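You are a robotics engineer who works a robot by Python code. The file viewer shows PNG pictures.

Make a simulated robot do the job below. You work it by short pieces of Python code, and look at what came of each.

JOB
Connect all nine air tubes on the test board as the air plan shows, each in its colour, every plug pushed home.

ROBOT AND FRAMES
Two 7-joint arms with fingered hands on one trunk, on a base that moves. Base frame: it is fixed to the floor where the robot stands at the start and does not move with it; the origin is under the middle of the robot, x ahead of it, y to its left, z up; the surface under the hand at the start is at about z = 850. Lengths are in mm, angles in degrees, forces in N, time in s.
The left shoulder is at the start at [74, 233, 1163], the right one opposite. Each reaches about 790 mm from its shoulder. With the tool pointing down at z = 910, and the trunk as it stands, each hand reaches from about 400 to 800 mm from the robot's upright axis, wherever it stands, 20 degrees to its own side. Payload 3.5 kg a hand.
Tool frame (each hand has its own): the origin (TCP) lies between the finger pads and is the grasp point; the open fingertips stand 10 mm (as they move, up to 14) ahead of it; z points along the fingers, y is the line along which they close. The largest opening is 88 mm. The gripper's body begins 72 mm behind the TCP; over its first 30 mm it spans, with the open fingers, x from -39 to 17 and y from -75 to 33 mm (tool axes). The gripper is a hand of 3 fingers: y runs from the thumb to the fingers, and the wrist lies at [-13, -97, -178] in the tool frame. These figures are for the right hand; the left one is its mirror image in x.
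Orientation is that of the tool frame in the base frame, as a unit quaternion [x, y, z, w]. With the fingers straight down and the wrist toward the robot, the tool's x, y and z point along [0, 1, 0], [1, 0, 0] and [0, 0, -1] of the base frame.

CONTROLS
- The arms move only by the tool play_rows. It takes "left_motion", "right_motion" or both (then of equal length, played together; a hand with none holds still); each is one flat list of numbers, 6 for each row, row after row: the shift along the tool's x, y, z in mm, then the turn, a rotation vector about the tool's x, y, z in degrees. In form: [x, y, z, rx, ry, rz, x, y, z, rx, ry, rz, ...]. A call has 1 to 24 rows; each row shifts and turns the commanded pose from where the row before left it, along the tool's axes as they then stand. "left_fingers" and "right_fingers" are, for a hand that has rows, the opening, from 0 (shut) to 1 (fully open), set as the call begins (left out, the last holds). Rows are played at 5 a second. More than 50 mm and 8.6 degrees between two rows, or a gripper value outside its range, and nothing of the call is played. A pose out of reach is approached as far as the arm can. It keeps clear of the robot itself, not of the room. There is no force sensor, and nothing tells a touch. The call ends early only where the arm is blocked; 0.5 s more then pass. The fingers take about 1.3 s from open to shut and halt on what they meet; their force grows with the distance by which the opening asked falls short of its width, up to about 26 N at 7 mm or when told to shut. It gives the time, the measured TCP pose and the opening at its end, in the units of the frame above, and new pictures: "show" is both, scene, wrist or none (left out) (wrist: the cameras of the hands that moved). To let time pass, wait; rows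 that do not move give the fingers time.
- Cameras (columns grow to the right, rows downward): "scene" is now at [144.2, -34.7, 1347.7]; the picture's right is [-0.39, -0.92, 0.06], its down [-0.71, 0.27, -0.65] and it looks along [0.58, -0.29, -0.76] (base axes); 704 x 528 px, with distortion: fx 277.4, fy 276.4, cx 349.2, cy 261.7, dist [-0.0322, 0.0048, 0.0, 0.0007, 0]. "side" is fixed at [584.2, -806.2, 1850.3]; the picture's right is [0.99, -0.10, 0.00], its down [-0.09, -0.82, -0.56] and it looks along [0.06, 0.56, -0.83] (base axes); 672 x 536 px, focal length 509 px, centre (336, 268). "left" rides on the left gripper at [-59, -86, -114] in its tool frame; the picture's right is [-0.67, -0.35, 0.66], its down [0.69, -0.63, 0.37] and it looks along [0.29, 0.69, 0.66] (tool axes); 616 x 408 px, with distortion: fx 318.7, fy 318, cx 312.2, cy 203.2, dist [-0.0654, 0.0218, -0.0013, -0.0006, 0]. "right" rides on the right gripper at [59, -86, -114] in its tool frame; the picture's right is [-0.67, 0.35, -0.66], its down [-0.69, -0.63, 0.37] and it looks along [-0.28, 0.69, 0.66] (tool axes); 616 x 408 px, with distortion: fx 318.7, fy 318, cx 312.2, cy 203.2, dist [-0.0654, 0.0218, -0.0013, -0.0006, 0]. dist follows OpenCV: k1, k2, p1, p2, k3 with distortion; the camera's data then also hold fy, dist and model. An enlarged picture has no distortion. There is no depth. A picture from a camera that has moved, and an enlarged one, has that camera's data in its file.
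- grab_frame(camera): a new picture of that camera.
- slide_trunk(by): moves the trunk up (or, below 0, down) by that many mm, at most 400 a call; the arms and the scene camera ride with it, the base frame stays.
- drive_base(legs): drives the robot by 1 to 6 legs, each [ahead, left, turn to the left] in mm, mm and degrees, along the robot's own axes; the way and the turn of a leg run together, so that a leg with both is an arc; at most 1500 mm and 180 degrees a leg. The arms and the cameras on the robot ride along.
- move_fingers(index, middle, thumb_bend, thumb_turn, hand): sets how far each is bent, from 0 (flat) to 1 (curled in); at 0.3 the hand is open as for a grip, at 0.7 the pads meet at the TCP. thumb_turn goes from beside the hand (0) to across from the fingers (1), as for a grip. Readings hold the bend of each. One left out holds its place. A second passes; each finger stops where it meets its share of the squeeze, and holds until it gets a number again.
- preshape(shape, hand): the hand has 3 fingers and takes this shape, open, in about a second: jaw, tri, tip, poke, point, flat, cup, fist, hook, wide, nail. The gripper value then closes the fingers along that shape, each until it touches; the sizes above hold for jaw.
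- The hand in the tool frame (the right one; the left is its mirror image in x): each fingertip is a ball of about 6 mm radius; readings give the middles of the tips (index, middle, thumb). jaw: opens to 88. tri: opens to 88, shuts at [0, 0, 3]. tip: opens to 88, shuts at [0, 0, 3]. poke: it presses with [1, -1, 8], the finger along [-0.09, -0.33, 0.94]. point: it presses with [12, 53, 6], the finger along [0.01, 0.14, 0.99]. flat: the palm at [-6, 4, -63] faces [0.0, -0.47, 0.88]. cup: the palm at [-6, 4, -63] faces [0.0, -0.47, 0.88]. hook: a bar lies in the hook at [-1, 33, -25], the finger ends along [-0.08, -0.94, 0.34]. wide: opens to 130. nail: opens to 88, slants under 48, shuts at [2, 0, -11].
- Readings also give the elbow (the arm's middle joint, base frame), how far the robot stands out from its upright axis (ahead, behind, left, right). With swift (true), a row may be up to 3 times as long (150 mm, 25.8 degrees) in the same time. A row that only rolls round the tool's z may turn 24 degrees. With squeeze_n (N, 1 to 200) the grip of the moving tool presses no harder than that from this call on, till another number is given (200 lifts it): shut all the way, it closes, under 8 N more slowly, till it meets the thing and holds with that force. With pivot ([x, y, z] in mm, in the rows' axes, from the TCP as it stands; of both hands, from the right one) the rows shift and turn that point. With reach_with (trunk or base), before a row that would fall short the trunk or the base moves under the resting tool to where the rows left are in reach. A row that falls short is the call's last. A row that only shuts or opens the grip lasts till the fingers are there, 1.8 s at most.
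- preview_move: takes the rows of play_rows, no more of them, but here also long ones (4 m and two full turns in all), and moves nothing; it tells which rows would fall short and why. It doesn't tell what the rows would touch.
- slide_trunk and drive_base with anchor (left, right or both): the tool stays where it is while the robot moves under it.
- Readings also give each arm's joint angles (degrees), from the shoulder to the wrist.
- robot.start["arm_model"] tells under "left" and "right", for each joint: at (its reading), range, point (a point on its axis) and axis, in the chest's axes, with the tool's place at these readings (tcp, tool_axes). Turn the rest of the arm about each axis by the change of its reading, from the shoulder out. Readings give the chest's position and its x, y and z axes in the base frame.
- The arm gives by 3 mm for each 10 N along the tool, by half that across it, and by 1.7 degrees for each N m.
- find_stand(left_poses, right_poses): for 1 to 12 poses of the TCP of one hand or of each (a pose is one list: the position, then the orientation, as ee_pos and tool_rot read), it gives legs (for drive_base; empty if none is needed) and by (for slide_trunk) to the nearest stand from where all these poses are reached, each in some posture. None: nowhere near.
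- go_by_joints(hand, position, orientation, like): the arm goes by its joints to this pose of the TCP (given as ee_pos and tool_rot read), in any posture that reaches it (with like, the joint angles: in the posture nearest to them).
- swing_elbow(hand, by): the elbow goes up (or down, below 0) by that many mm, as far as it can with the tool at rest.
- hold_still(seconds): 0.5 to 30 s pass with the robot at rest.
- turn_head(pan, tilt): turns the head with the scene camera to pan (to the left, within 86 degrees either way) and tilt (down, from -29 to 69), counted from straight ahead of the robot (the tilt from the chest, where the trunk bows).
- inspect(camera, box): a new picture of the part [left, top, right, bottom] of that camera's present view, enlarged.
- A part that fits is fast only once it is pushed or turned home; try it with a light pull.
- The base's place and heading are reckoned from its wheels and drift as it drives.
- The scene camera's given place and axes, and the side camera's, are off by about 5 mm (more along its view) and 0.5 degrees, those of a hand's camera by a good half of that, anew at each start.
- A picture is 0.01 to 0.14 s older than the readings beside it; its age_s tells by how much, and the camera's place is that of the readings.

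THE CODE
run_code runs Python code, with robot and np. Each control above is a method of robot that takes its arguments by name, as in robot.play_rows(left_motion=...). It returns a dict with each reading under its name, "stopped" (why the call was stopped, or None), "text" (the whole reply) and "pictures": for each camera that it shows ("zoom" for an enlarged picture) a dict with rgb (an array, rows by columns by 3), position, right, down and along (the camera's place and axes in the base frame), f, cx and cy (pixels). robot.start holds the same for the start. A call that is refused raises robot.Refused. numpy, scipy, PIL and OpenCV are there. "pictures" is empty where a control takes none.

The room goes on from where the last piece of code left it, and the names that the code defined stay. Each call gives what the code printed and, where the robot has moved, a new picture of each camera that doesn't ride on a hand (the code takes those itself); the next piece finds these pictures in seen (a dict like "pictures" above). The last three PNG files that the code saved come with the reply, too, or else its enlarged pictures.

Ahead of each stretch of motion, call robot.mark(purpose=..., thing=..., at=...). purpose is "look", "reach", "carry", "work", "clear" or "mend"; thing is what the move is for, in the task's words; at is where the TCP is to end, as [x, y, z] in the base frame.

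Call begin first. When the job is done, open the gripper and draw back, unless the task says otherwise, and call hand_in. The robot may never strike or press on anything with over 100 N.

Request:
begin()

```text
The code runs in /workdir/runs/start0.
time_s: 0.0
left_ee_pos: [473.6, 173.3, 1156.0]
left_tool_rot: [0.707, 0.707, -0.001, -0.001]
left_grip_width: 87.5
left_shape: jaw
left_bend: [0.3, 0.3, 0.3, 0.97]
left_fingertips: [[-5.6, 49.1, 2.1], [9.3, 50.0, 3.4], [-0.4, -50.7, 1.3]]
left_joint angles: [100.3, 73.0, -55.6, 119.0, 117.9, -112.4, 105.6]
left_elbow: [274.6, 443.9, 1255.7]
right_ee_pos: [402.9, -263.4, 1109.9]
right_tool_rot: [0.707, 0.707, -0.001, 0.0]
right_grip_width: 87.6
right_shape: jaw
right_bend: [0.3, 0.3, 0.3, 0.97]
right_fingertips: [[5.8, 49.4, 2.5], [-8.5, 49.9, 3.5], [-0.1, -50.5, 1.3]]
right_joint angles: [61.5, 90.6, -19.8, 136.1, 118.4, -108.6, 97.8]
right_elbow: [172.6, -517.2, 1202.9]
trunk travel left (down, up): [-225.0, 230.0]
robot x, y, heading: [-0.3, 0.3, 0.1]
stands out: [537.0, 230.0, 508.0, 581.0]
chest position: [14.6, -0.8, 1146.7]
chest axes: [[0.9898, 0.0001, -0.1424], [0.0, 1.0, 0.0004], [0.1424, -0.0004, 0.9898]]
head pan, tilt: [-23.4, 42.1]
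at 0 s; pictures: scene, side
```

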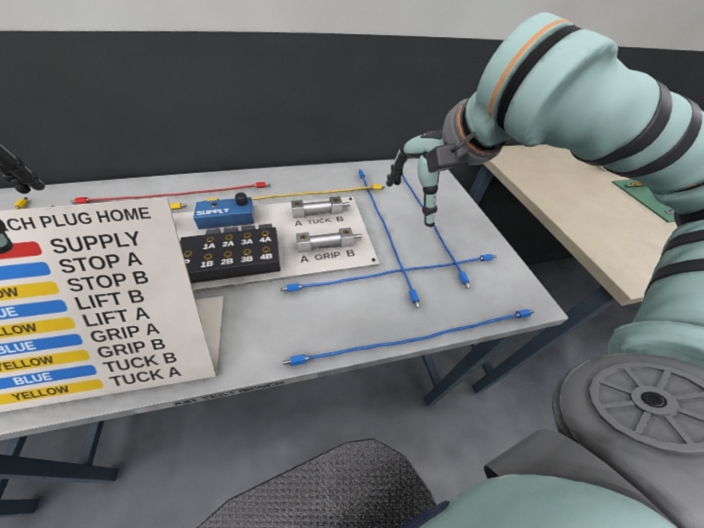

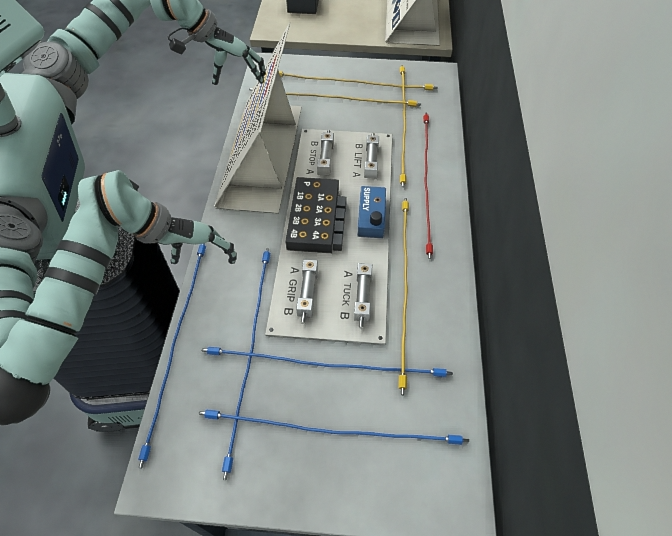

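```python
print(robot.start.keys())
print(robot.start['arm_model'])
for k,v in robot.start['pictures'].items():
    print(k,{a:b for a,b in v.items() if a!='rgb'})
r=robot.inspect(camera='side',box=[250,110,450,360])
print({a:b for a,b in r['pictures']['zoom'].items() if a!='rgb'}, r['pictures']['zoom']['rgb'].shape)
r=robot.inspect(camera='scene',box=[0,180,240,420])
r=robot.inspect(camera='scene',box=[160,170,400,310])
print(r['text'])
```

```text
dict_keys(['stopped', 'text', 'time_s', 'left_ee_pos', 'left_tool_rot', 'left_grip_width', 'left_shape', 'left_bend', 'left_fingertips', 'left_joint angles', 'left_elbow', 'right_ee_pos', 'right_tool_rot', 'right_grip_width', 'right_shape', 'right_bend', 'right_fingertips', 'right_joint angles', 'right_elbow', 'trunk travel left (down, up)', 'robot x, y, heading', 'stands out', 'chest position', 'chest axes', 'head pan, tilt', 'pictures', 'arm_model'])
{'left': {'at': [100.33, 72.96, -55.63, 119.05, 117.91, -112.4, 105.62], 'range': [[-66.0, 170.0], [-23.0, 147.0], [-147.0, 147.0], [2.0, 144.0], [-164.0, 164.0], [-164.0, 164.0], [-172.0, 172.0]], 'point': [[36.7, 173.5, 0.8], [56.3, 233.9, 23.3], [106.2, 302.6, 54.2], [239.1, 444.2, 141.0], [281.9, 369.2, 182.6], [326.4, 188.0, 237.4], [365.5, 188.0, 198.7]], 'axis': [[0.0008, -0.9555, -0.2952], [-0.182, -0.2904, 0.9395], [-0.5524, -0.7602, -0.3419], [0.6094, -0.0885, -0.7879], [-0.2289, 0.9318, -0.2817], [-0.9424, 0.2325, -0.2406], [-0.7104, 0.0001, 0.7038]], 'slides': [False, False, False, False, False, False, False], 'tcp': [447.9, 175.3, 75.3], 'tool_axes': [[-0.0005, 1.0, -0.0006], [0.9896, 0.0006, 0.1438], [0.1438, -0.0005, -0.9896]]}, 'right': {'at': [61.46, 90.63, -19.82, 136.14, 118.41, -108.58, 97.81], 'range': [[-66.0, 170.0], [-23.0, 147.0], [-147.0, 147.0], [2.0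, 144.0], [-164.0, 164.0], [-164.0, 164.0], [-172.0, 172.0]], 'point': [[36.7, -172.6, 0.9], [54.2, -236.9, 10.9], [76.8, -323.2, 24.9], [150.6, -516.3, 75.1], [200.9, -447.9, 119.8], [264.6, -274.8, 181.0], [303.7, -274.8, 142.3]], 'axis': [[-0.0009, -0.9552, 0.2959], [-0.4754, -0.2599, -0.8405], [0.2499, -0.9559, 0.1543], [-0.6323, -0.0405, 0.7737], [0.328, 0.8908, 0.3146], [0.9591, 0.1175, 0.2574], [0.7104, -0.0004, -0.7038]], 'slides': [False, False, False, False, False, False, False], 'tcp': [386.1, -262.2, 18.9], 'tool_axes': [[0.0002, 1.0, -0.0003], [0.9896, -0.0002, 0.1438], [0.1438, -0.0003, -0.9896]]}}
scene {'position': array([ 144.2,  -34.7, 1347.7]), 'right': array([-0.3931, -0.9178,  0.0562]), 'down': array([-0.7146,  0.2664, -0.6468]), 'along': array([ 0.5787, -0.2944, -0.7605]), 'f': 277.4, 'cx': 349.2, 'cy': 261.7, 'fy': 276.4, 'dist': array([-0.0322,  0.0048,  0.    ,  0.0007,  0.    ]), 'model': 'radial', 'age_s': 0.03}
right {'position': array([ 317.8, -204.9, 1225.3]), 'right': array([ 0.3491, -0.6697,  0.6554]), 'down': array([-0.6309, -0.6851, -0.3641]), 'along': array([ 0.6929, -0.2864, -0.6617]), 'f': 318.7, 'cx': 312.2, 'cy': 203.2, 'fy': 318.0, 'dist': array([-0.0654,  0.0218, -0.0013, -0.0006,  0.    ]), 'model': 'radial', 'age_s': 0.024}
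left {'position': array([ 387.9,  115.1, 1270.4]), 'right': array([-0.3487, -0.6701, -0.6553]), 'down': array([-0.6309,  0.6849, -0.3646]), 'along': array([ 0.6931,  0.2863, -0.6616]), 'f': 318.7, 'cx': 312.2, 'cy': 203.2, 'fy': 318.0, 'dist': array([-0.0654,  0.0218, -0.0013, -0.0006,  0.    ]), 'model': 'radial', 'age_s': 0.039}
side {'position': array([ 584.2, -806.2, 1850.3]), 'right': array([ 0.9945, -0.1049,  0.    ]), 'down': array([-0.0868, -0.8227, -0.5618]), 'along': array([ 0.0589,  0.5587, -0.8273]), 'f': 509.0, 'cx': 336.0, 'cy': 268.0, 'age_s': 0.041}
{'position': array([ 584.2, -806.2, 1850.3]), 'right': array([ 0.9945, -0.1049,  0.    ]), 'down': array([-0.0868, -0.8227, -0.5618]), 'along': array([ 0.0589,  0.5587, -0.8273]), 'f': 1091.2, 'cx': 306.0, 'cy': 338.8, 'age_s': 0.041} (536, 672, 3)
2.89 times; it has an f, cx and cy of its own
at 0 s; pictures: 002_zoom.png, 003_zoom.png, 004_zoom.png
```

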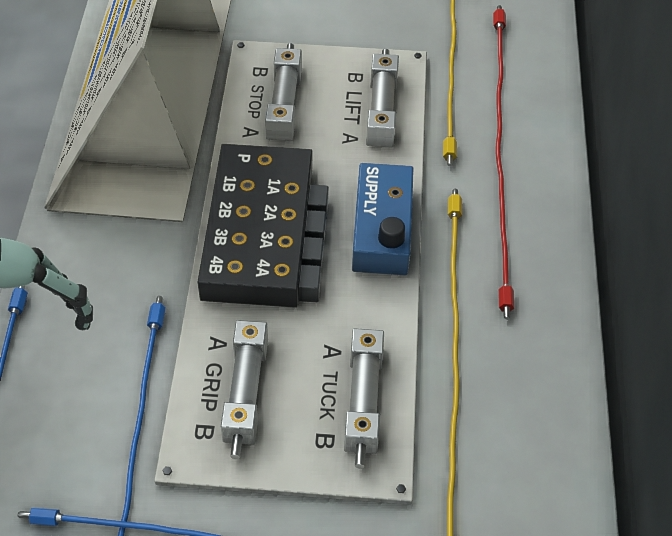

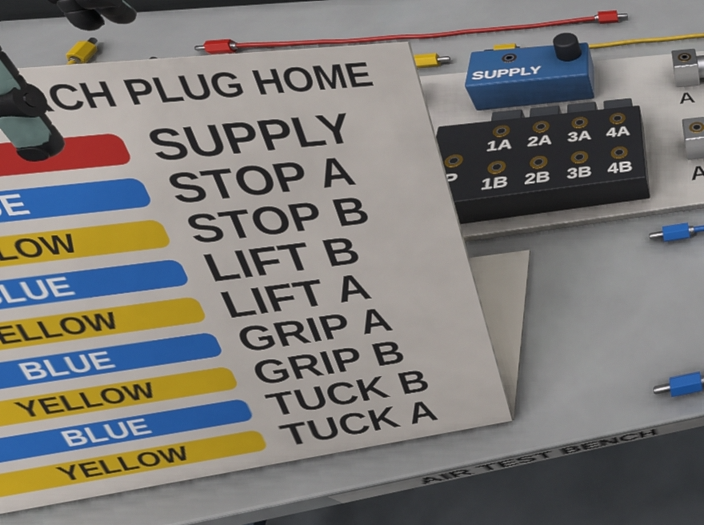

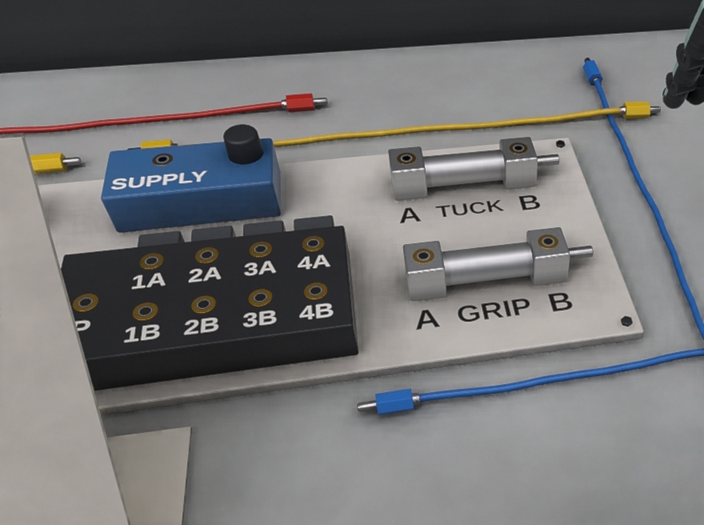

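```python
from PIL import Image
import cv2
def sv(p,name):
    Image.fromarray(np.asarray(p['rgb']).astype(np.uint8)).save(name)
r=robot.grab_frame(camera='left'); pl0=r['pictures']['left']; sv(pl0,'l.png')
r=robot.grab_frame(camera='right'); pr0=r['pictures']['right']; sv(pr0,'r.png')
print(r['text'])
```

```text
taken
at 0 s; pictures: l.png, r.png
```

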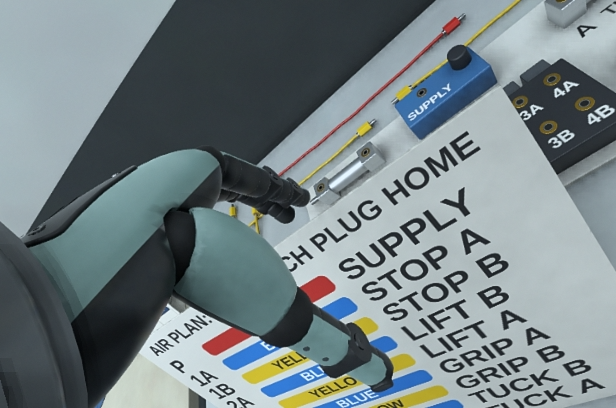

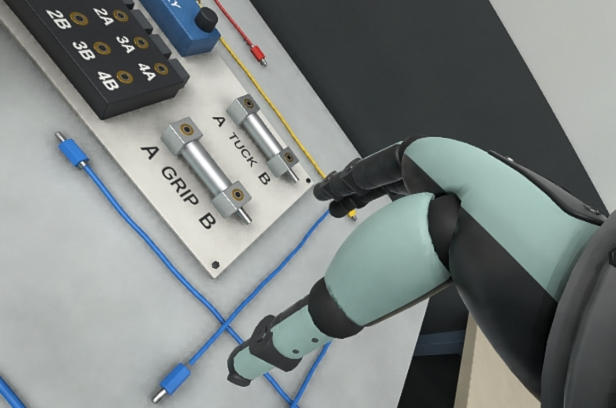

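```python
S0=robot.start['pictures']['scene']; SIDE=robot.start['pictures']['side']
# hi-res tiles from the present head pose first
tiles0=[]
for box in [[160,170,280,260],[250,170,370,260],[160,220,280,310],[270,200,390,290],[340,155,460,245],[380,240,500,330],[450,240,570,330],[250,290,370,380],[60,165,180,255]]:
    tiles0.append(robot.inspect(camera='scene',box=box)['pictures']['zoom'])
robot.mark(purpose='look',thing='air plan',at=[473.6,173.3,1156.0])
r=robot.turn_head(pan=20,tilt=40)
print(r['text'])
S1=r['pictures']['scene']; sv(S1,'s.png')
```

```text
time_s: 1.5
left_ee_pos: [473.4, 173.6, 1156.0]
left_tool_rot: [0.707, 0.707, -0.001, -0.001]
left_grip_width: 87.5
left_shape: jaw
left_bend: [0.3, 0.3, 0.3, 0.97]
left_fingertips: [[-5.6, 49.1, 2.1], [9.3, 50.0, 3.4], [-0.4, -50.7, 1.3]]
left_joint angles: [100.4, 73.0, -55.6, 119.0, 118.0, -112.4, 105.6]
left_elbow: [274.6, 443.9, 1255.7]
right_ee_pos: [402.7, -263.2, 1109.8]
right_tool_rot: [0.707, 0.707, -0.001, 0.0]
right_grip_width: 87.6
right_shape: jaw
right_bend: [0.3, 0.3, 0.3, 0.97]
right_fingertips: [[5.8, 49.4, 2.5], [-8.5, 49.9, 3.5], [-0.1, -50.5, 1.3]]
right_joint angles: [61.5, 90.6, -19.9, 136.2, 118.5, -108.6, 97.9]
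right_elbow: [172.6, -517.2, 1202.9]
trunk travel left (down, up): [-225.0, 230.0]
robot x, y, heading: [-0.3, 0.3, 0.1]
stands out: [536.0, 230.0, 508.0, 581.0]
chest position: [14.6, -0.8, 1146.7]
chest axes: [[0.9898, 0.0001, -0.1424], [0.0, 1.0, 0.0004], [0.1424, -0.0004, 0.9898]]
head pan, tilt: [20.0, 40.0]
at 2 s; pictures: scene, side, s.png
```

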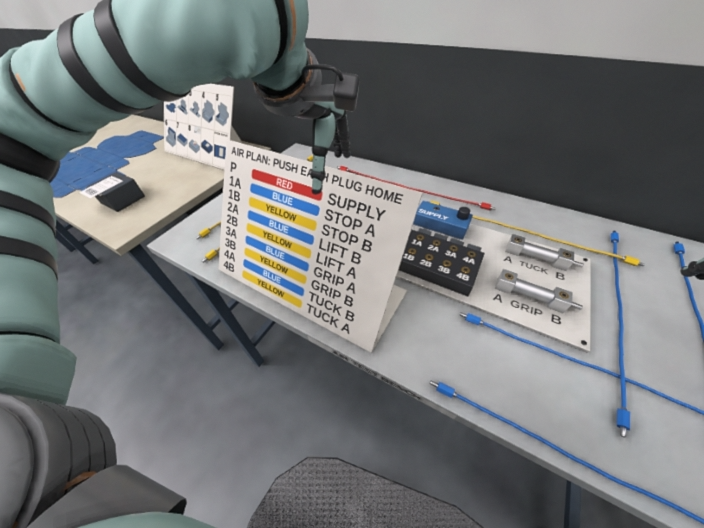

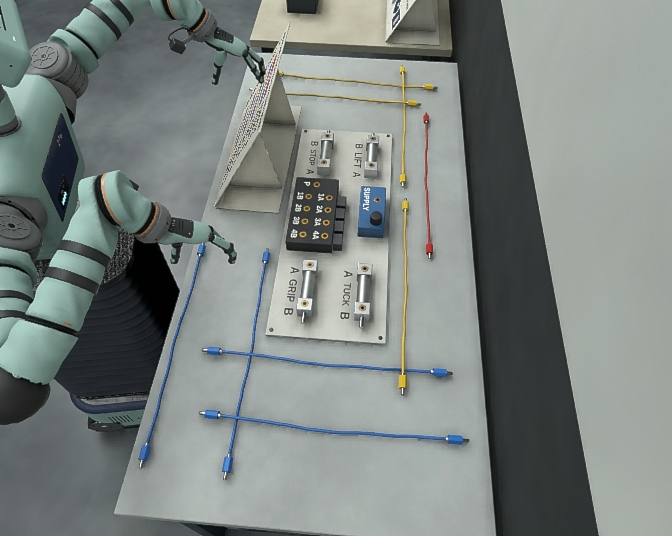

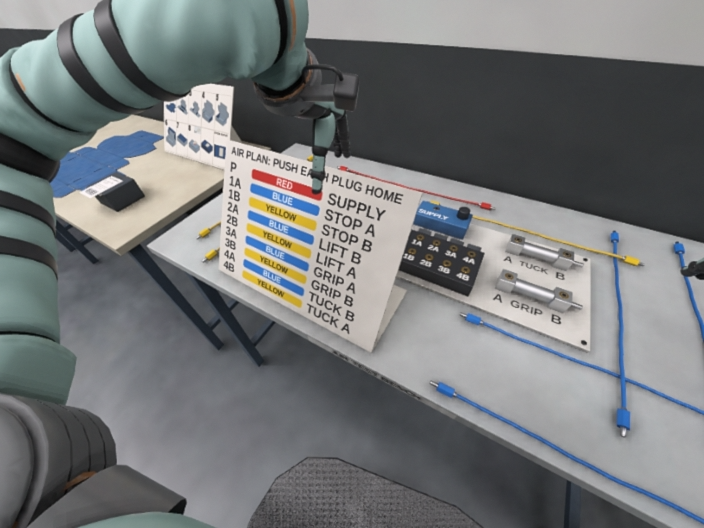

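```python
r=robot.inspect(camera='scene',box=[190,130,440,360]); sv(r['pictures']['zoom'],'a.png')
r=robot.inspect(camera='side',box=[260,50,460,200]); sv(r['pictures']['zoom'],'b.png')
r=robot.inspect(camera='side',box=[120,330,300,490]); sv(r['pictures']['zoom'],'c.png')
```

```text
at 2 s; pictures: a.png, b.png, c.png
```

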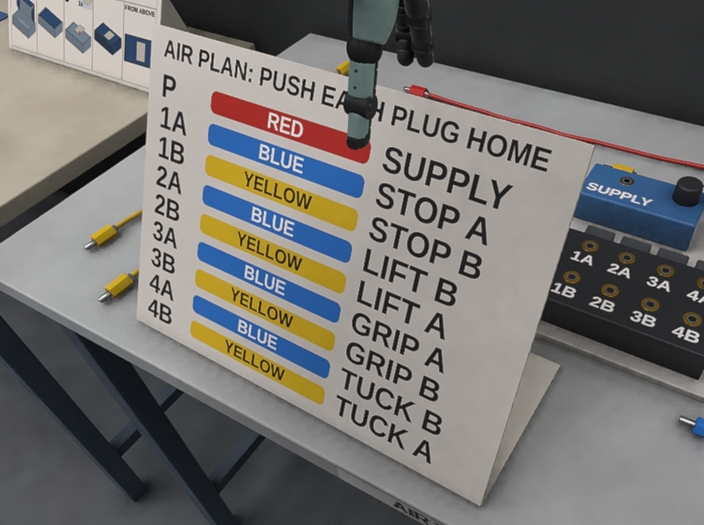

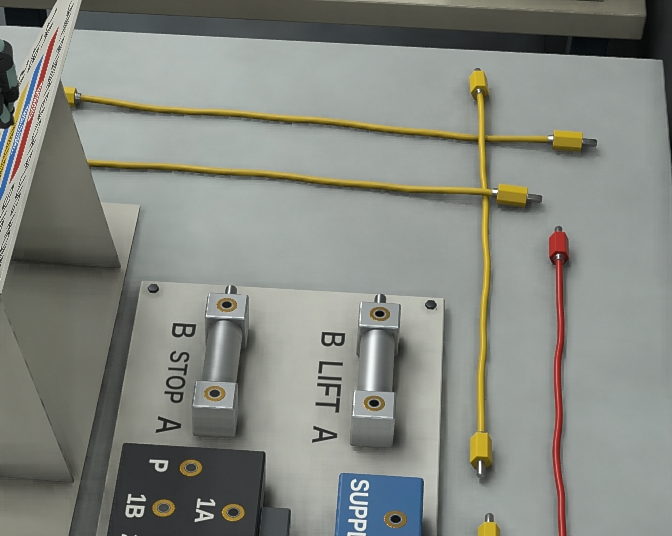

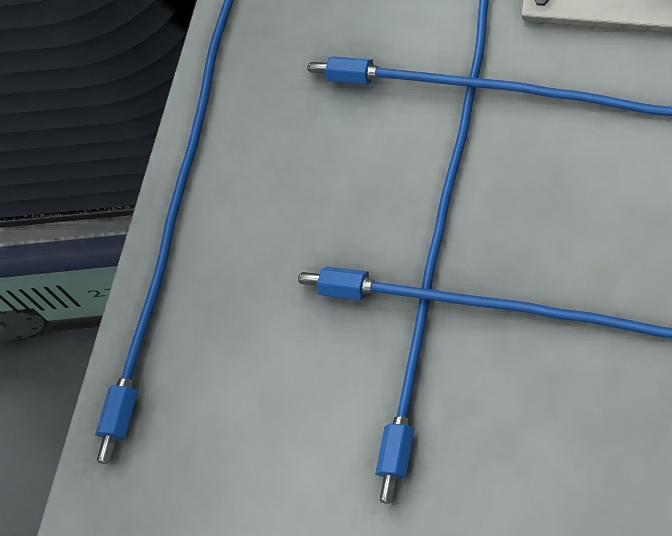

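```python
from scipy.spatial.transform import Rotation as Rot
from scipy.optimize import least_squares
np.set_printoptions(precision=2,suppress=True,linewidth=160)
def Kd(p):
    K=np.array([[p['f'],0,p['cx']],[0,p.get('fy',p['f']),p['cy']],[0,0,1.]])
    d=np.array(p.get('dist',np.zeros(5)),float)
    return K,d
def camR(p):
    M=np.array([p['right'],p['down'],p['along']],float).T
    u,s,vt=np.linalg.svd(M); return u@vt
def ray(p,uv):
    K,d=Kd(p)
    x=cv2.undistortPointsIter(np.array([[uv]],float),K,d,None,None,(3,50,1e-9))[0,0]
    v=camR(p)@np.array([x[0],x[1],1.]); return np.array(p['position'],float),v/np.linalg.norm(v)
def onz(p,uv,z):
    o,v=ray(p,uv); return o+v*(z-o[2])/v[2]
def proj(p,X):
    K,d=Kd(p); X=np.atleast_2d(np.array(X,float))
    Xc=(X-np.array(p['position']))@camR(p)
    return cv2.projectPoints(Xc,np.zeros(3),np.zeros(3),K,d)[0].reshape(-1,2)
def tri(obs):
    A=np.zeros((3,3));b=np.zeros(3);rs=[]
    for p,uv in obs:
        o,v=ray(p,uv);M=np.eye(3)-np.outer(v,v);A+=M;b+=M@o;rs.append((o,M))
    X=np.linalg.solve(A,b)
    return X,[float(np.linalg.norm(M@(X-o))) for o,M in rs]
def zoom(cam,box,name=None):
    p=robot.inspect(camera=cam,box=[int(round(b)) for b in box])['pictures']['zoom']
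    if name: sv(p,name)
    return p
z1=zoom('side',[275,170,395,265],'a.png')
z2=zoom('side',[195,395,265,485],'b.png')
z3=zoom('scene',[390,195,500,300],'c.png')
for z in (z1,z2,z3): print({a:b for a,b in z.items() if a!='rgb'})
```

```text
{'position': array([ 584.2, -806.2, 1850.3]), 'right': array([ 0.99, -0.1 ,  0.  ]), 'down': array([-0.09, -0.82, -0.56]), 'along': array([ 0.06,  0.56, -0.83]), 'f': 2850.2, 'cx': 341.6, 'cy': 550.8, 'age_s': 0.045}
{'position': array([ 584.2, -806.2, 1850.3]), 'right': array([ 0.99, -0.1 ,  0.  ]), 'down': array([-0.09, -0.82, -0.56]), 'along': array([ 0.06,  0.56, -0.83]), 'f': 3031.1, 'cx': 967.3, 'cy': -756.4, 'age_s': 0.045}
{'position': array([ 147.9,   29.5, 1350.3]), 'right': array([ 0.34, -0.94, -0.05]), 'down': array([-0.71, -0.22, -0.67]), 'along': array([ 0.62,  0.26, -0.74]), 'f': 1368.6, 'cx': -124.3, 'cy': 333.3, 'age_s': 0.035}
at 2 s; pictures: a.png, b.png, c.png
```

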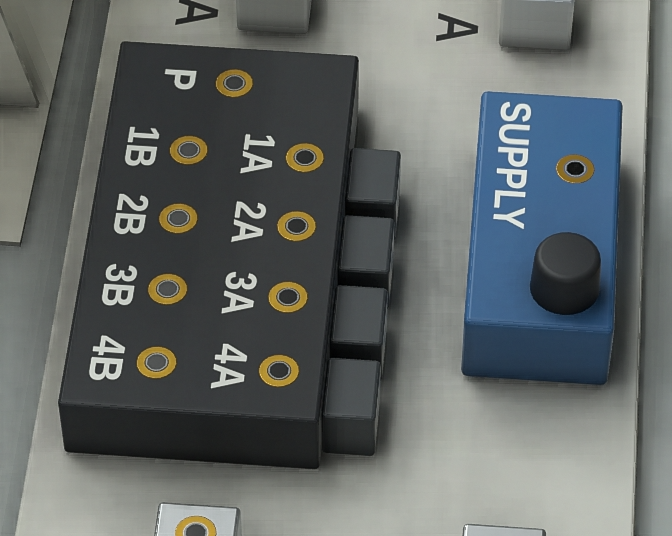

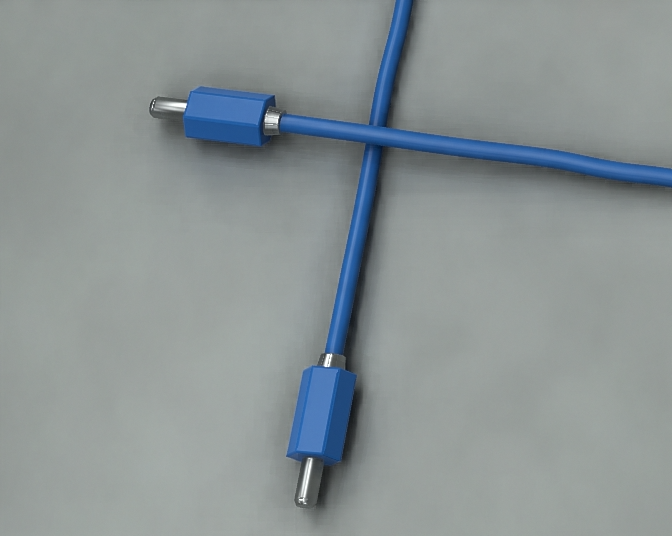

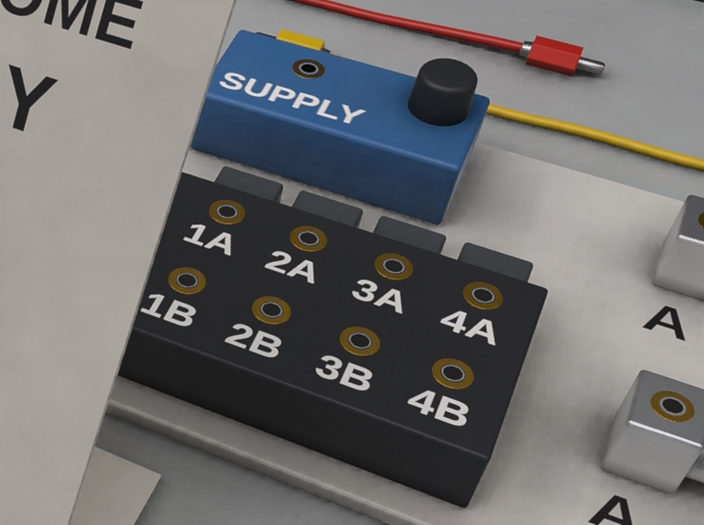

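```python
side_px={'1A':(304,157),'2A':(296,226),'3A':(288,297),'4A':(279,371),'1B':(188,150),'2B':(178,218),'3B':(168,289),'4B':(156,362),'SUP':(575,168),'P':(234,83)}
sc_px={'1A':(227,211),'2A':(309,238),'3A':(394,265),'4A':(482,295),'1B':(186,280),'2B':(271,310),'3B':(359,341),'4B':(452,373),'SUP':(308,68)}
for k in sc_px:
    print(k,*tri([(z1,side_px[k]),(z3,sc_px[k])]))
print('plug', [onz(z2,u,858) for u in [(150,106),(187,111),(268,120),(283,123)]], [onz(z2,u,858) for u in [(305,507),(312,458),(331,368),(334,353),(294,412),(350,416)]])
z4=zoom('scene',[485,225,605,355],'a.png')
z5=zoom('side',[260,250,400,350],'b.png')
z6=zoom('scene',[420,300,660,450],'c.png')
```

```text
1A [658.4   56.21 891.4 ] [0.5212400398343516, 0.5212400398345332]
2A [650.97  16.31 891.26] [0.5315556781852558, 0.5315556781851984]
3A [643.81 -23.24 891.31] [0.7624246607818462, 0.7624246607819458]
4A [636.32 -62.49 890.63] [0.8872742166665022, 0.8872742166664475]
1B [606.88  65.9  891.2 ] [0.3998460760455381, 0.3998460760456202]
2B [599.4   26.05 891.27] [0.2405573225325971, 0.24055732253264575]
3B [592.22 -13.44 890.9 ] [0.34555055662727485, 0.34555055662736367]
4B [584.45 -53.08 891.39] [0.5850808337750459, 0.5850808337750478]
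SUP [778.02  34.9  894.24] [0.8842234398929321, 0.8842234398928943]
plug [array([ 349.04, -451.44,  858.  ]), array([ 361.31, -454.42,  858.  ]), array([ 388.07, -460.27,  858.  ]), array([ 393.03, -461.81,  858.  ])] [array([ 402.32, -583.05,  858.  ]), array([ 404.24, -568.81,  858.  ]), array([ 409.78, -542.21,  858.  ]), array([ 410.67, -537.69,  858.  ]), array([ 398.4 , -554.41,  858.  ]), array([ 415.88, -557.46,  858.  ])]
at 2 s; pictures: a.png, b.png, c.png
```

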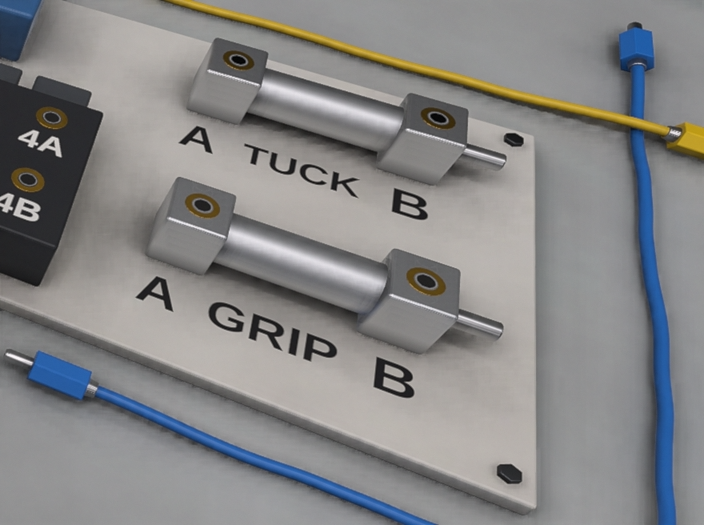

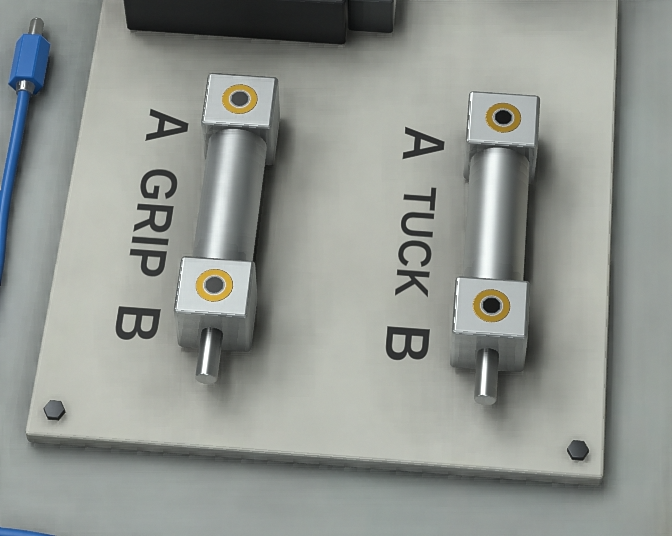

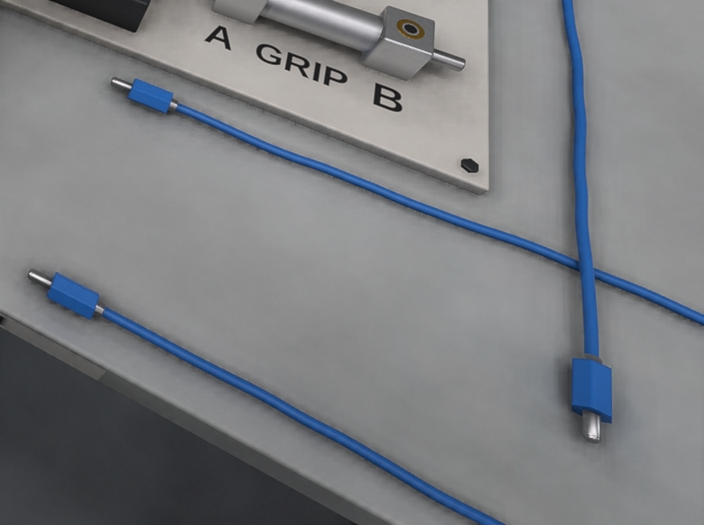

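```python
for k,a,b in [('GRIPA',(239,98),(202,205)),('GRIPB',(214,285),(426,281)),('TUCKA',(502,117),(238,60)),('TUCKB',(491,305),(438,118))]:
    print(k,*tri([(z5,a),(z4,b)]))
print('bolts',tri([(z5,(54,409)),(z4,(509,473))]),tri([(z5,(578,449)),(z4,(513,139))]))
print('plug tip',tri([(z5,(38,19)),(z4,(6,354))]), 'collar',tri([(z5,(23,92)),(z4,(97,393))]))
# rough map at table height
pts={'B1a_tip':(203,243),'B1b_tip':(140,468),'B2a_tip':(267,247),'B2b_tip':(226,479),'B3a_tip':(202,350),'B3b_tip':(453,373),'B4a_tip':(199,413),'B4b_tip':(469,441),
'Y1a':(406,198),'Y1b':(403,395),'Y2a':(403,189),'Y2b':(402,65),'Y3b':(437,88),'Y4b':(421,104),'Ra':(430,260),'Rb':(426,112),
'tab_nr':(114,514),'tab_fl':(457,63),'tab_nl':(253,54),'tab_fr':(495,535),'stand_nr':(214,208),'stand_fr':(278,212),'stand_fl':(301,107)}
for k,u in pts.items(): print(k,onz(SIDE,u,858 if k[0] in 'BYR' else 850))
print('stand top R',tri([(SIDE,(263,123)),(S1,(422,192))]))
print('stand top L',tri([(SIDE,(290,24)),(S1,(228,141))]))
print('stand bottom R',tri([(SIDE,(214,208)),(S1,(372,351))]))
print('stand bottom L',onz(S1,(218,268),850))
print('Y near tips',onz(S1,(197,238),858),onz(S1,(203,261),858))
for k,u in {'STOPB':(327,138),'STOPA':(324,162),'LIFTB':(373,140.5),'LIFTA':(371,165)}.items(): print(k,onz(SIDE,u,893))
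```

```text
GRIPA [ 594.52 -140.75  889.51] [0.9660772332504223, 0.9660772332503649]
GRIPB [ 575.77 -241.82  889.  ] [1.4146950309782096, 1.4146950309781523]
TUCKA [ 718.43 -163.45  888.25] [1.4362521796692607, 1.4362521796692493]
TUCKB [ 699.77 -264.47  887.94] [1.6664489643760807, 1.6664489643761835]
bolts (array([ 498.77, -280.28,  856.8 ]), [1.5694936842857385, 1.5694936842857838]) (array([ 733.17, -323.36,  854.37]), [2.107987849103493, 2.107987849103246])
plug tip (array([496.55, -58.15, 854.02]), [0.2356940006951978, 0.23569400069533608]) collar (array([ 487.68, -102.39,  853.83]), [0.3624973405456608, 0.3624973405457053])
B1a_tip [340.15 -28.78 858.  ]
B1b_tip [ 245.11 -545.04  858.  ]
B2a_tip [494.96 -57.3  858.  ]
B2b_tip [ 404.51 -581.26  858.  ]
B3a_tip [ 349.71 -315.58  858.  ]
B3b_tip [ 867.85 -422.33  858.  ]
B4a_tip [ 349.54 -451.86  858.  ]
B4b_tip [ 866.11 -560.95  858.  ]
Y1a [858.88  63.58 858.  ]
Y1b [ 756.68 -457.86  858.  ]
Y2a [856.77  95.59 858.  ]
Y2b [950.18 630.22 858.  ]
Y3b [1037.15  502.14  858.  ]
Y4b [972.59 431.75 858.  ]
Ra [ 879.95 -136.64  858.  ]
Rb [980.09 393.91 858.  ]
tab_nr [ 204.78 -617.91  850.  ]
tab_fl [1133.9   633.63  850.  ]
tab_nl [471.22 753.62 850.  ]
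tab_fr [ 873.1  -722.07  850.  ]
stand_nr [361.79  88.65 850.  ]
stand_fr [525.58  57.8  850.  ]
stand_fl [611.9  465.99 850.  ]
stand top R (array([ 516.  ,   64.59, 1119.05]), [10.339300295473922, 10.339300295473933])
stand top L (array([ 598.35,  475.32, 1108.04]), [0.5124869590863907, 0.51248695908635])
stand bottom R (array([363.37,  87.32, 853.03]), [1.4704586675250015, 1.4704586675249736])
stand bottom L [450.67 512.04 850.  ]
Y near tips [519.65 633.82 858.  ] [453.64 557.53 858.  ]
STOPB [673.1  272.73 893.  ]
STOPA [656.37 181.04 893.  ]
LIFTB [797.46 249.54 893.  ]
LIFTA [778.53 156.96 893.  ]
at 2 s; pictures: none, as the robot has not moved
```

```python
import time, os
print(os.cpu_count())
za=zoom('side',[120,180,250,285],'a.png')
zb=zoom('side',[150,0,290,110],'b.png')
zc=zoom('side',[190,10,330,230],'c.png')
st=robot.start
print(st['right_ee_pos'],st['right_tool_rot'],st['right_joint angles'],st['chest position'],st['chest axes'])
```

```text
2
[402.9, -263.4, 1109.9] [0.707, 0.707, -0.001, 0.0] [61.5, 90.6, -19.8, 136.1, 118.4, -108.6, 97.8] [14.6, -0.8, 1146.7] [[0.9898, 0.0001, -0.1424], [0.0, 1.0, 0.0004], [0.1424, -0.0004, 0.9898]]
at 2 s; pictures: a.png, b.png, c.png
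```

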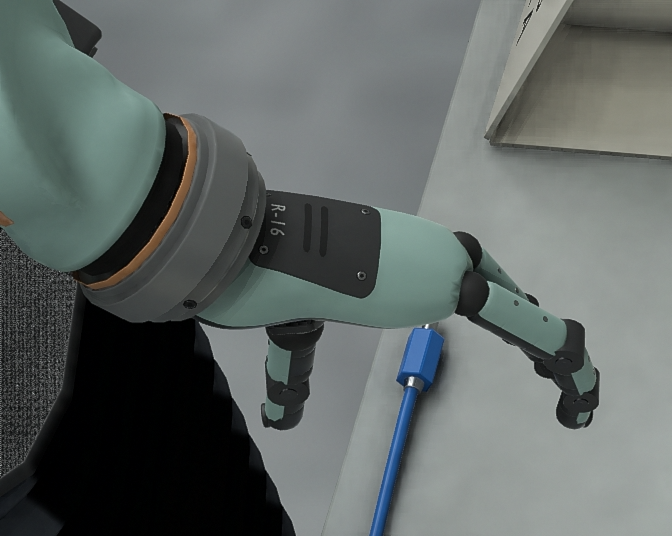

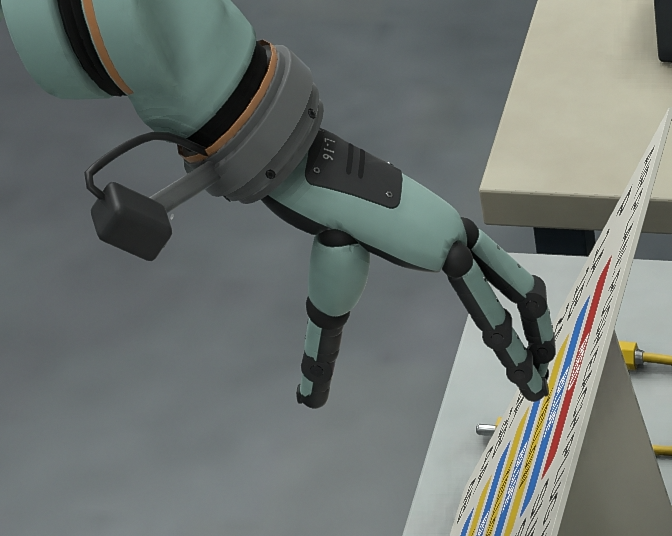

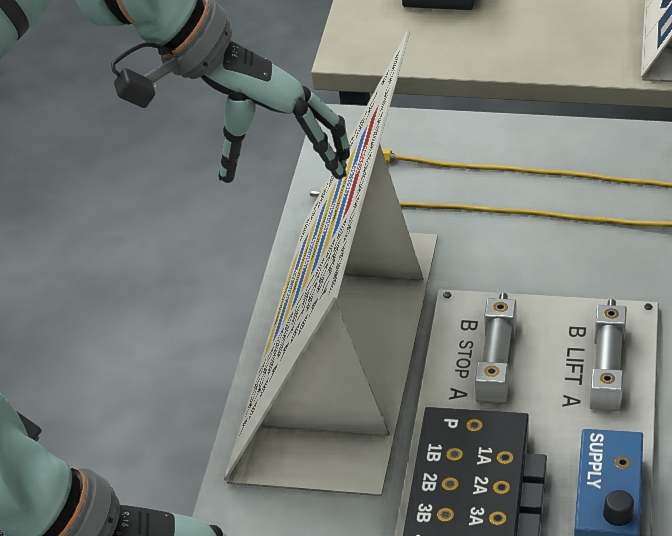

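```python
C0=np.array([621.5,1.5,0.]); th=np.arctan2(-0.184,0.983)
U=np.array([np.cos(th),np.sin(th),0]);V=np.array([-np.sin(th),np.cos(th),0]);Z=np.array([0,0,1.])
def T(u,v,z): return C0+U*u+V*v+Z*z
def uv(X): X=np.array(X,float); return np.array([(X-C0)@U,(X-C0)@V,X[2]])
for n,o in [('topR',[(zc,(335,293)),(S1,(422,192))]),('topL',[(zc,(408,30)),(S1,(228,141))]),('botR',[(zc,(226,480)),(S1,(372,351))]),('plateR',[(zc,(381,493)),(S1,(407,290))])]:
    X,e=tri(o); print(n,X,uv(X),e)
for n,u in [('gusR',(388,434)),('gusL',(424,279)),('plateL',(437,235)),('board_nl',(439,290)),('board_fl',(661,301))]: print(n,uv(onz(zc,u,853)))
# arm model
AM=robot.start['arm_model']
def fk(side,q,full=False):
    m=AM[side]; R=np.eye(3); t=np.zeros(3); pts=[];axs=[]
    for i in range(7):
        p=np.array(m['point'][i]);a=np.array(m['axis'][i]);a=a/np.linalg.norm(a)
        pts.append(R@p+t);axs.append(R@a)
        Ri=Rot.from_rotvec(a*np.radians(q[i]-m['at'][i])).as_matrix()
        t=t+R@(p-Ri@p);R=R@Ri
    P=R@np.array(m['tcp'])+t; Rt=R@np.array(m['tool_axes']).T
    return (P,Rt,np.array(pts),np.array(axs)) if full else (P,Rt)
Rc=np.array(st['chest axes']).T; pc=np.array(st['chest position'])
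for s in ('left','right'):
    P,Rt,pts,axs=fk(s,st[s+'_joint angles'],True)
    print(s,Rc@P+pc,st[s+'_ee_pos']); print(pts@Rc.T+pc); print('tool-frame pts',(pts-P)@Rt,(axs@Rt)[-1])
    P,Rt,pts,axs=fk(s,np.zeros(7),True); print('zero',P,pts,axs)
```

```text
topR [ 510.61   59.46 1114.6 ] [-119.66   36.57 1114.6 ] [2.005792969646617, 2.005792969646698]
topL [ 597.57  475.62 1110.21] [-110.76  461.63 1110.21] [1.5442086207727574, 1.5442086207726913]
botR [364.51  88.3  853.74] [-268.57   38.04  853.74] [0.19411494290078524, 0.19411494290075218]
plateR [526.49  56.44 849.75] [-103.49   36.52  849.75] [0.3010032005631734, 0.3010032005632051]
gusR [-107.09  117.89  853.  ]
gusL [-99.25 371.49 853.  ]
plateL [-93.28 453.75 853.  ]
board_nl [-78.97 353.42 853.  ]
board_fl [185.47 355.2  853.  ]
left [ 468.92  174.92 1157.68] [473.6, 173.3, 1156.0]
[[  51.04  172.7  1142.34]
 [  73.64  233.1  1161.83]
 [ 127.39  301.84 1185.32]
 [ 271.19  443.53 1252.33]
 [ 319.58  368.62 1287.44]
 [ 371.69  187.51 1335.41]
 [ 404.89  187.55 1291.54]]
tool-frame pts [[  -1.44 -417.91   14.68]
 [  58.9  -395.16   -4.81]
 [ 127.53 -341.26  -28.26]
 [ 268.92 -197.09  -95.13]
 [ 193.89 -148.78 -130.11]
 [  12.66  -96.92 -177.89]
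 [  12.67  -63.79 -133.97]] [ 0.  -0.6 -0.8]
zero [   9.3   227.98 -786.75] [[  36.7   173.5     0.8 ]
 [  36.73  240.87    0.69]
 [  36.99  240.86  -89.67]
 [  66.47  240.72 -300.33]
 [  37.86  240.75 -391.81]
 [  38.42  240.68 -586.27]
 [  38.57  240.68 -641.29]] [[ 0.   -0.96 -0.3 ]
 [ 1.   -0.    0.  ]
 [-0.    0.    1.  ]
 [-0.   -1.    0.  ]
 [-0.    0.    1.  ]
 [-0.   -0.87  0.5 ]
 [-0.    0.    1.  ]]
right [ 399.7  -262.92 1110.7 ] [402.9, -263.4, 1109.9]
[[  51.05 -173.4  1142.3 ]
 [  69.81 -237.7  1149.69]
 [  94.22 -323.99 1160.27]
 [ 174.5  -517.07 1199.36]
 [ 230.62 -448.7  1236.57]
 [ 302.34 -275.66 1288.34]
 [ 335.57 -275.63 1244.5 ]]
tool-frame pts [[  89.53 -348.57  -32.41]
 [  25.24 -329.79  -39.78]
 [ -61.05 -305.35  -50.34]
 [-254.11 -224.95  -89.31]
 [-185.74 -168.75 -126.35]
 [ -12.67  -96.92 -177.88]
 [ -12.65  -63.8  -133.96]] [-0.   0.6  0.8]
zero [   9.3  -227.54 -786.48] [[  36.7  -172.6     0.9 ]
 [  36.71 -239.99    0.89]
 [  37.05 -240.02  -89.41]
 [  66.45 -240.08 -300.1 ]
 [  37.78 -240.12 -391.67]
 [  38.4  -240.14 -586.01]
 [  38.57 -240.18 -641.02]] [[-0.   -0.96  0.3 ]
 [-1.    0.   -0.  ]
 [ 0.   -0.   -1.  ]
 [ 0.   -1.    0.  ]
 [ 0.   -0.   -1.  ]
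 [ 0.   -0.87 -0.5 ]
 [ 0.   -0.   -1.  ]]
at 2 s; pictures: none, as the robot has not moved
```

```python
zoom('side',[0,40,230,440],'a.png')
print(tri([(S0,(374,438)),(S1,(367,461))]))
def quat(R): return Rot.from_matrix(R).as_quat().tolist()
def toolR_pick(a,phi,side,var):
    # a: plug direction (to its tip); plug axis in tool frame = (sx*sin phi,0,cos phi)
    a=np.array(a,float);a/=np.linalg.norm(a);p=np.radians(phi)
    sx=(1 if var==1 else -1)*(1 if side=='right' else -1)
    up=Z-a*(a@Z);up/=np.linalg.norm(up)
    z=np.cos(p)*a-np.sin(p)*up; x=sx*(np.sin(p)*a+np.cos(p)*up)
    return np.array([x,np.cross(z,x),z]).T
def toolR_ins(h,phi,side,var):
    h=np.array(h,float);h/=np.linalg.norm(h);p=np.radians(phi)
    sx=(1 if var==1 else -1)*(1 if side=='right' else -1)
    z=-np.cos(p)*Z+np.sin(p)*h; x=sx*(-np.sin(p)*Z-np.cos(p)*h)
    return np.array([x,np.cross(z,x),z]).T
Rd=np.array([[0,1,0],[1,0,0],[0,0,-1.]]).T
for x in (600,700,750,800,850,900,1000):
    for z in (860,):
        r=robot.find_stand(right_poses=[[x,-230,z]+quat(Rd)])
        print(x,z,r['text'][:200])
```

```text
(array([ 120.2 ,   19.23, 1653.6 ]), [2.762237369975511, 2.762237369975445])
600 860 legs: []
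by: 0.0
700 860 legs: [[75.0, 0.0, 0.0]]
by: 0.0
750 860 legs: [[75.0, 0.0, 0.0]]
by: -100.0
800 860 legs: [[150.0, 0.0, 0.0]]
by: -100.0
850 860 legs: [[225.0, 0.0, 0.0]]
by: 0.0
900 860 legs: [[150.0, -75.0, 0.0], [0.0, 0.0, 30.0]]
by: 0.0
1000 860 legs: [[150.0, -75.0, 0.0], [0.0, 0.0, 60.0]]
by: 0.0
at 2 s; pictures: scene, side, a.png
```

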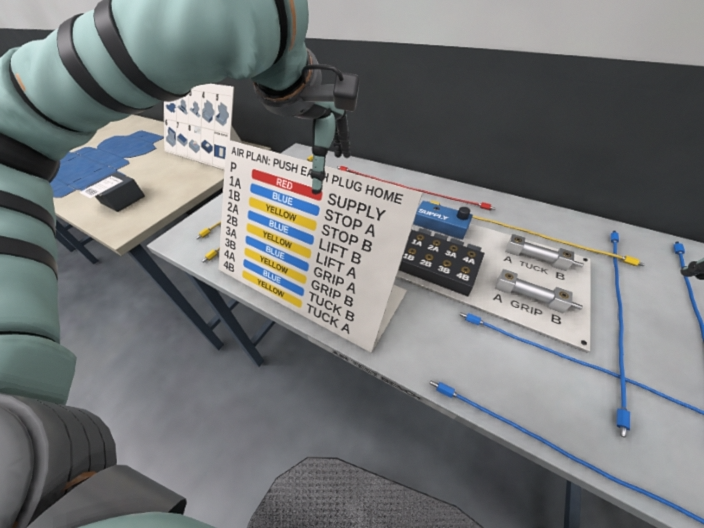

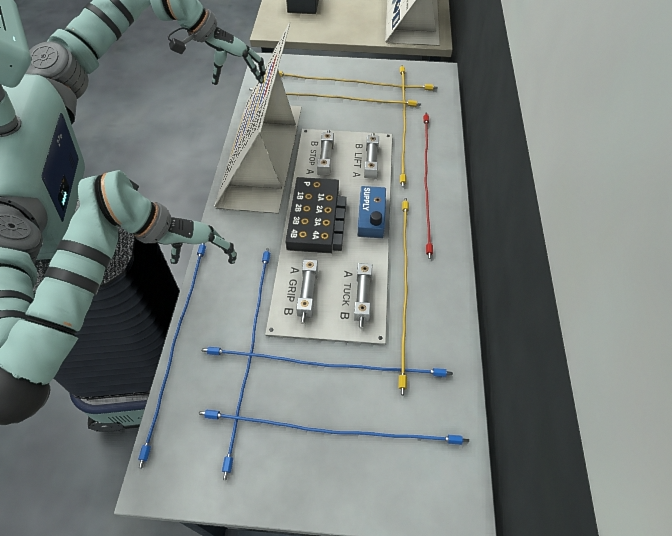

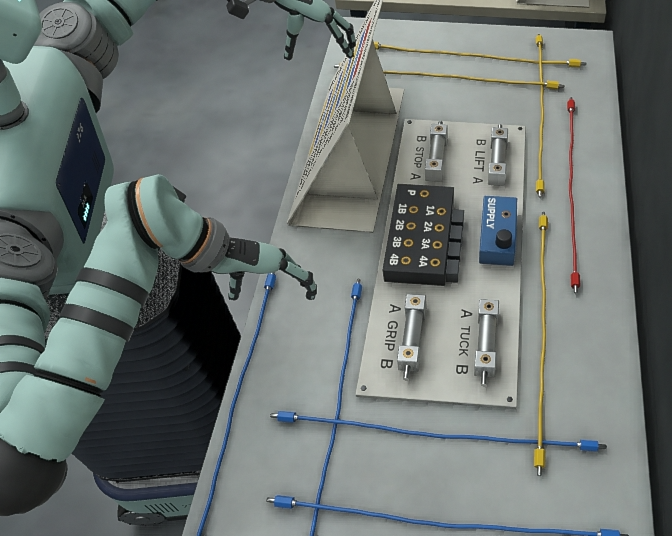

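```python
def ony(p,uv_,y):
    o,v=ray(p,uv_); return o+v*(y-o[1])/v[1]
for u in [(78,150),(72,205),(133,250),(133,268),(160,305),(165,318)]: print(u,ony(SIDE,u,0),ony(SIDE,u,-100))
print([onz(S0,(374,438),z) for z in (600,700,800,900)])
print([onz(S1,(367,461),z) for z in (600,700,800,900)])
print('table legs',uv(onz(S0,(428,404),0)),uv(onz(S0,(476,390),0)),uv(onz(S1,(262,362),0)),uv(onz(S1,(218,346),0)),uv(onz(S0,(113,480),0)))
print('table edge',uv(onz(S0,(567,319),850)),uv(onz(S0,(0,436),850)),uv(onz(S1,(148,246),850)),uv(onz(S1,(352,358),850)))
print('right table',uv(onz(S0,(620,303),850)),uv(onz(S0,(486,160),850)),' left table',uv(onz(S1,(122,248),850)),uv(onz(S1,(40,203),850)))
```

```text
(78, 150) [ 157.25   -0.   1150.14] [ 210.2  -100.   1236.99]
(72, 205) [ 81.1    0.   995.84] [ 143.5  -100.   1101.82]
(133, 250) [155.72   0.   816.47] [ 208.87 -100.    944.7 ]
(133, 268) [130.84   0.   739.71] [ 187.07 -100.    877.47]
(160, 305) [145.43   0.   542.53] [ 199.85 -100.    704.75]
(165, 318) [138.44   0.   463.81] [ 193.73 -100.    635.79]
[array([ 196.17, -165.41,  600.  ]), array([ 189.22, -147.93,  700.  ]), array([ 182.27, -130.45,  800.  ]), array([ 175.32, -112.96,  900.  ])]
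[array([223.22,  53.93, 600.  ]), array([213.18,  50.68, 700.  ]), array([203.14,  47.42, 800.  ]), array([193.1 ,  44.16, 900.  ])]
table legs [-250.9  -615.31    0.  ] [-242.94 -866.11    0.  ] [-245.5   662.35    0.  ] [-298.51  931.11    0.  ] [-262.74  667.96    0.  ]
table edge [-292.94 -669.14  850.  ] [-299.95  347.31  850.  ] [-300.61  714.73  850.  ] [-297.42   64.69  850.  ]
right table [-283.07 -829.18  850.  ] [ 341.05 -848.96  850.  ]  left table [-341.88  777.22  850.  ] [-358.5  1294.85  850.  ]
at 2 s; pictures: none, as the robot has not moved
```

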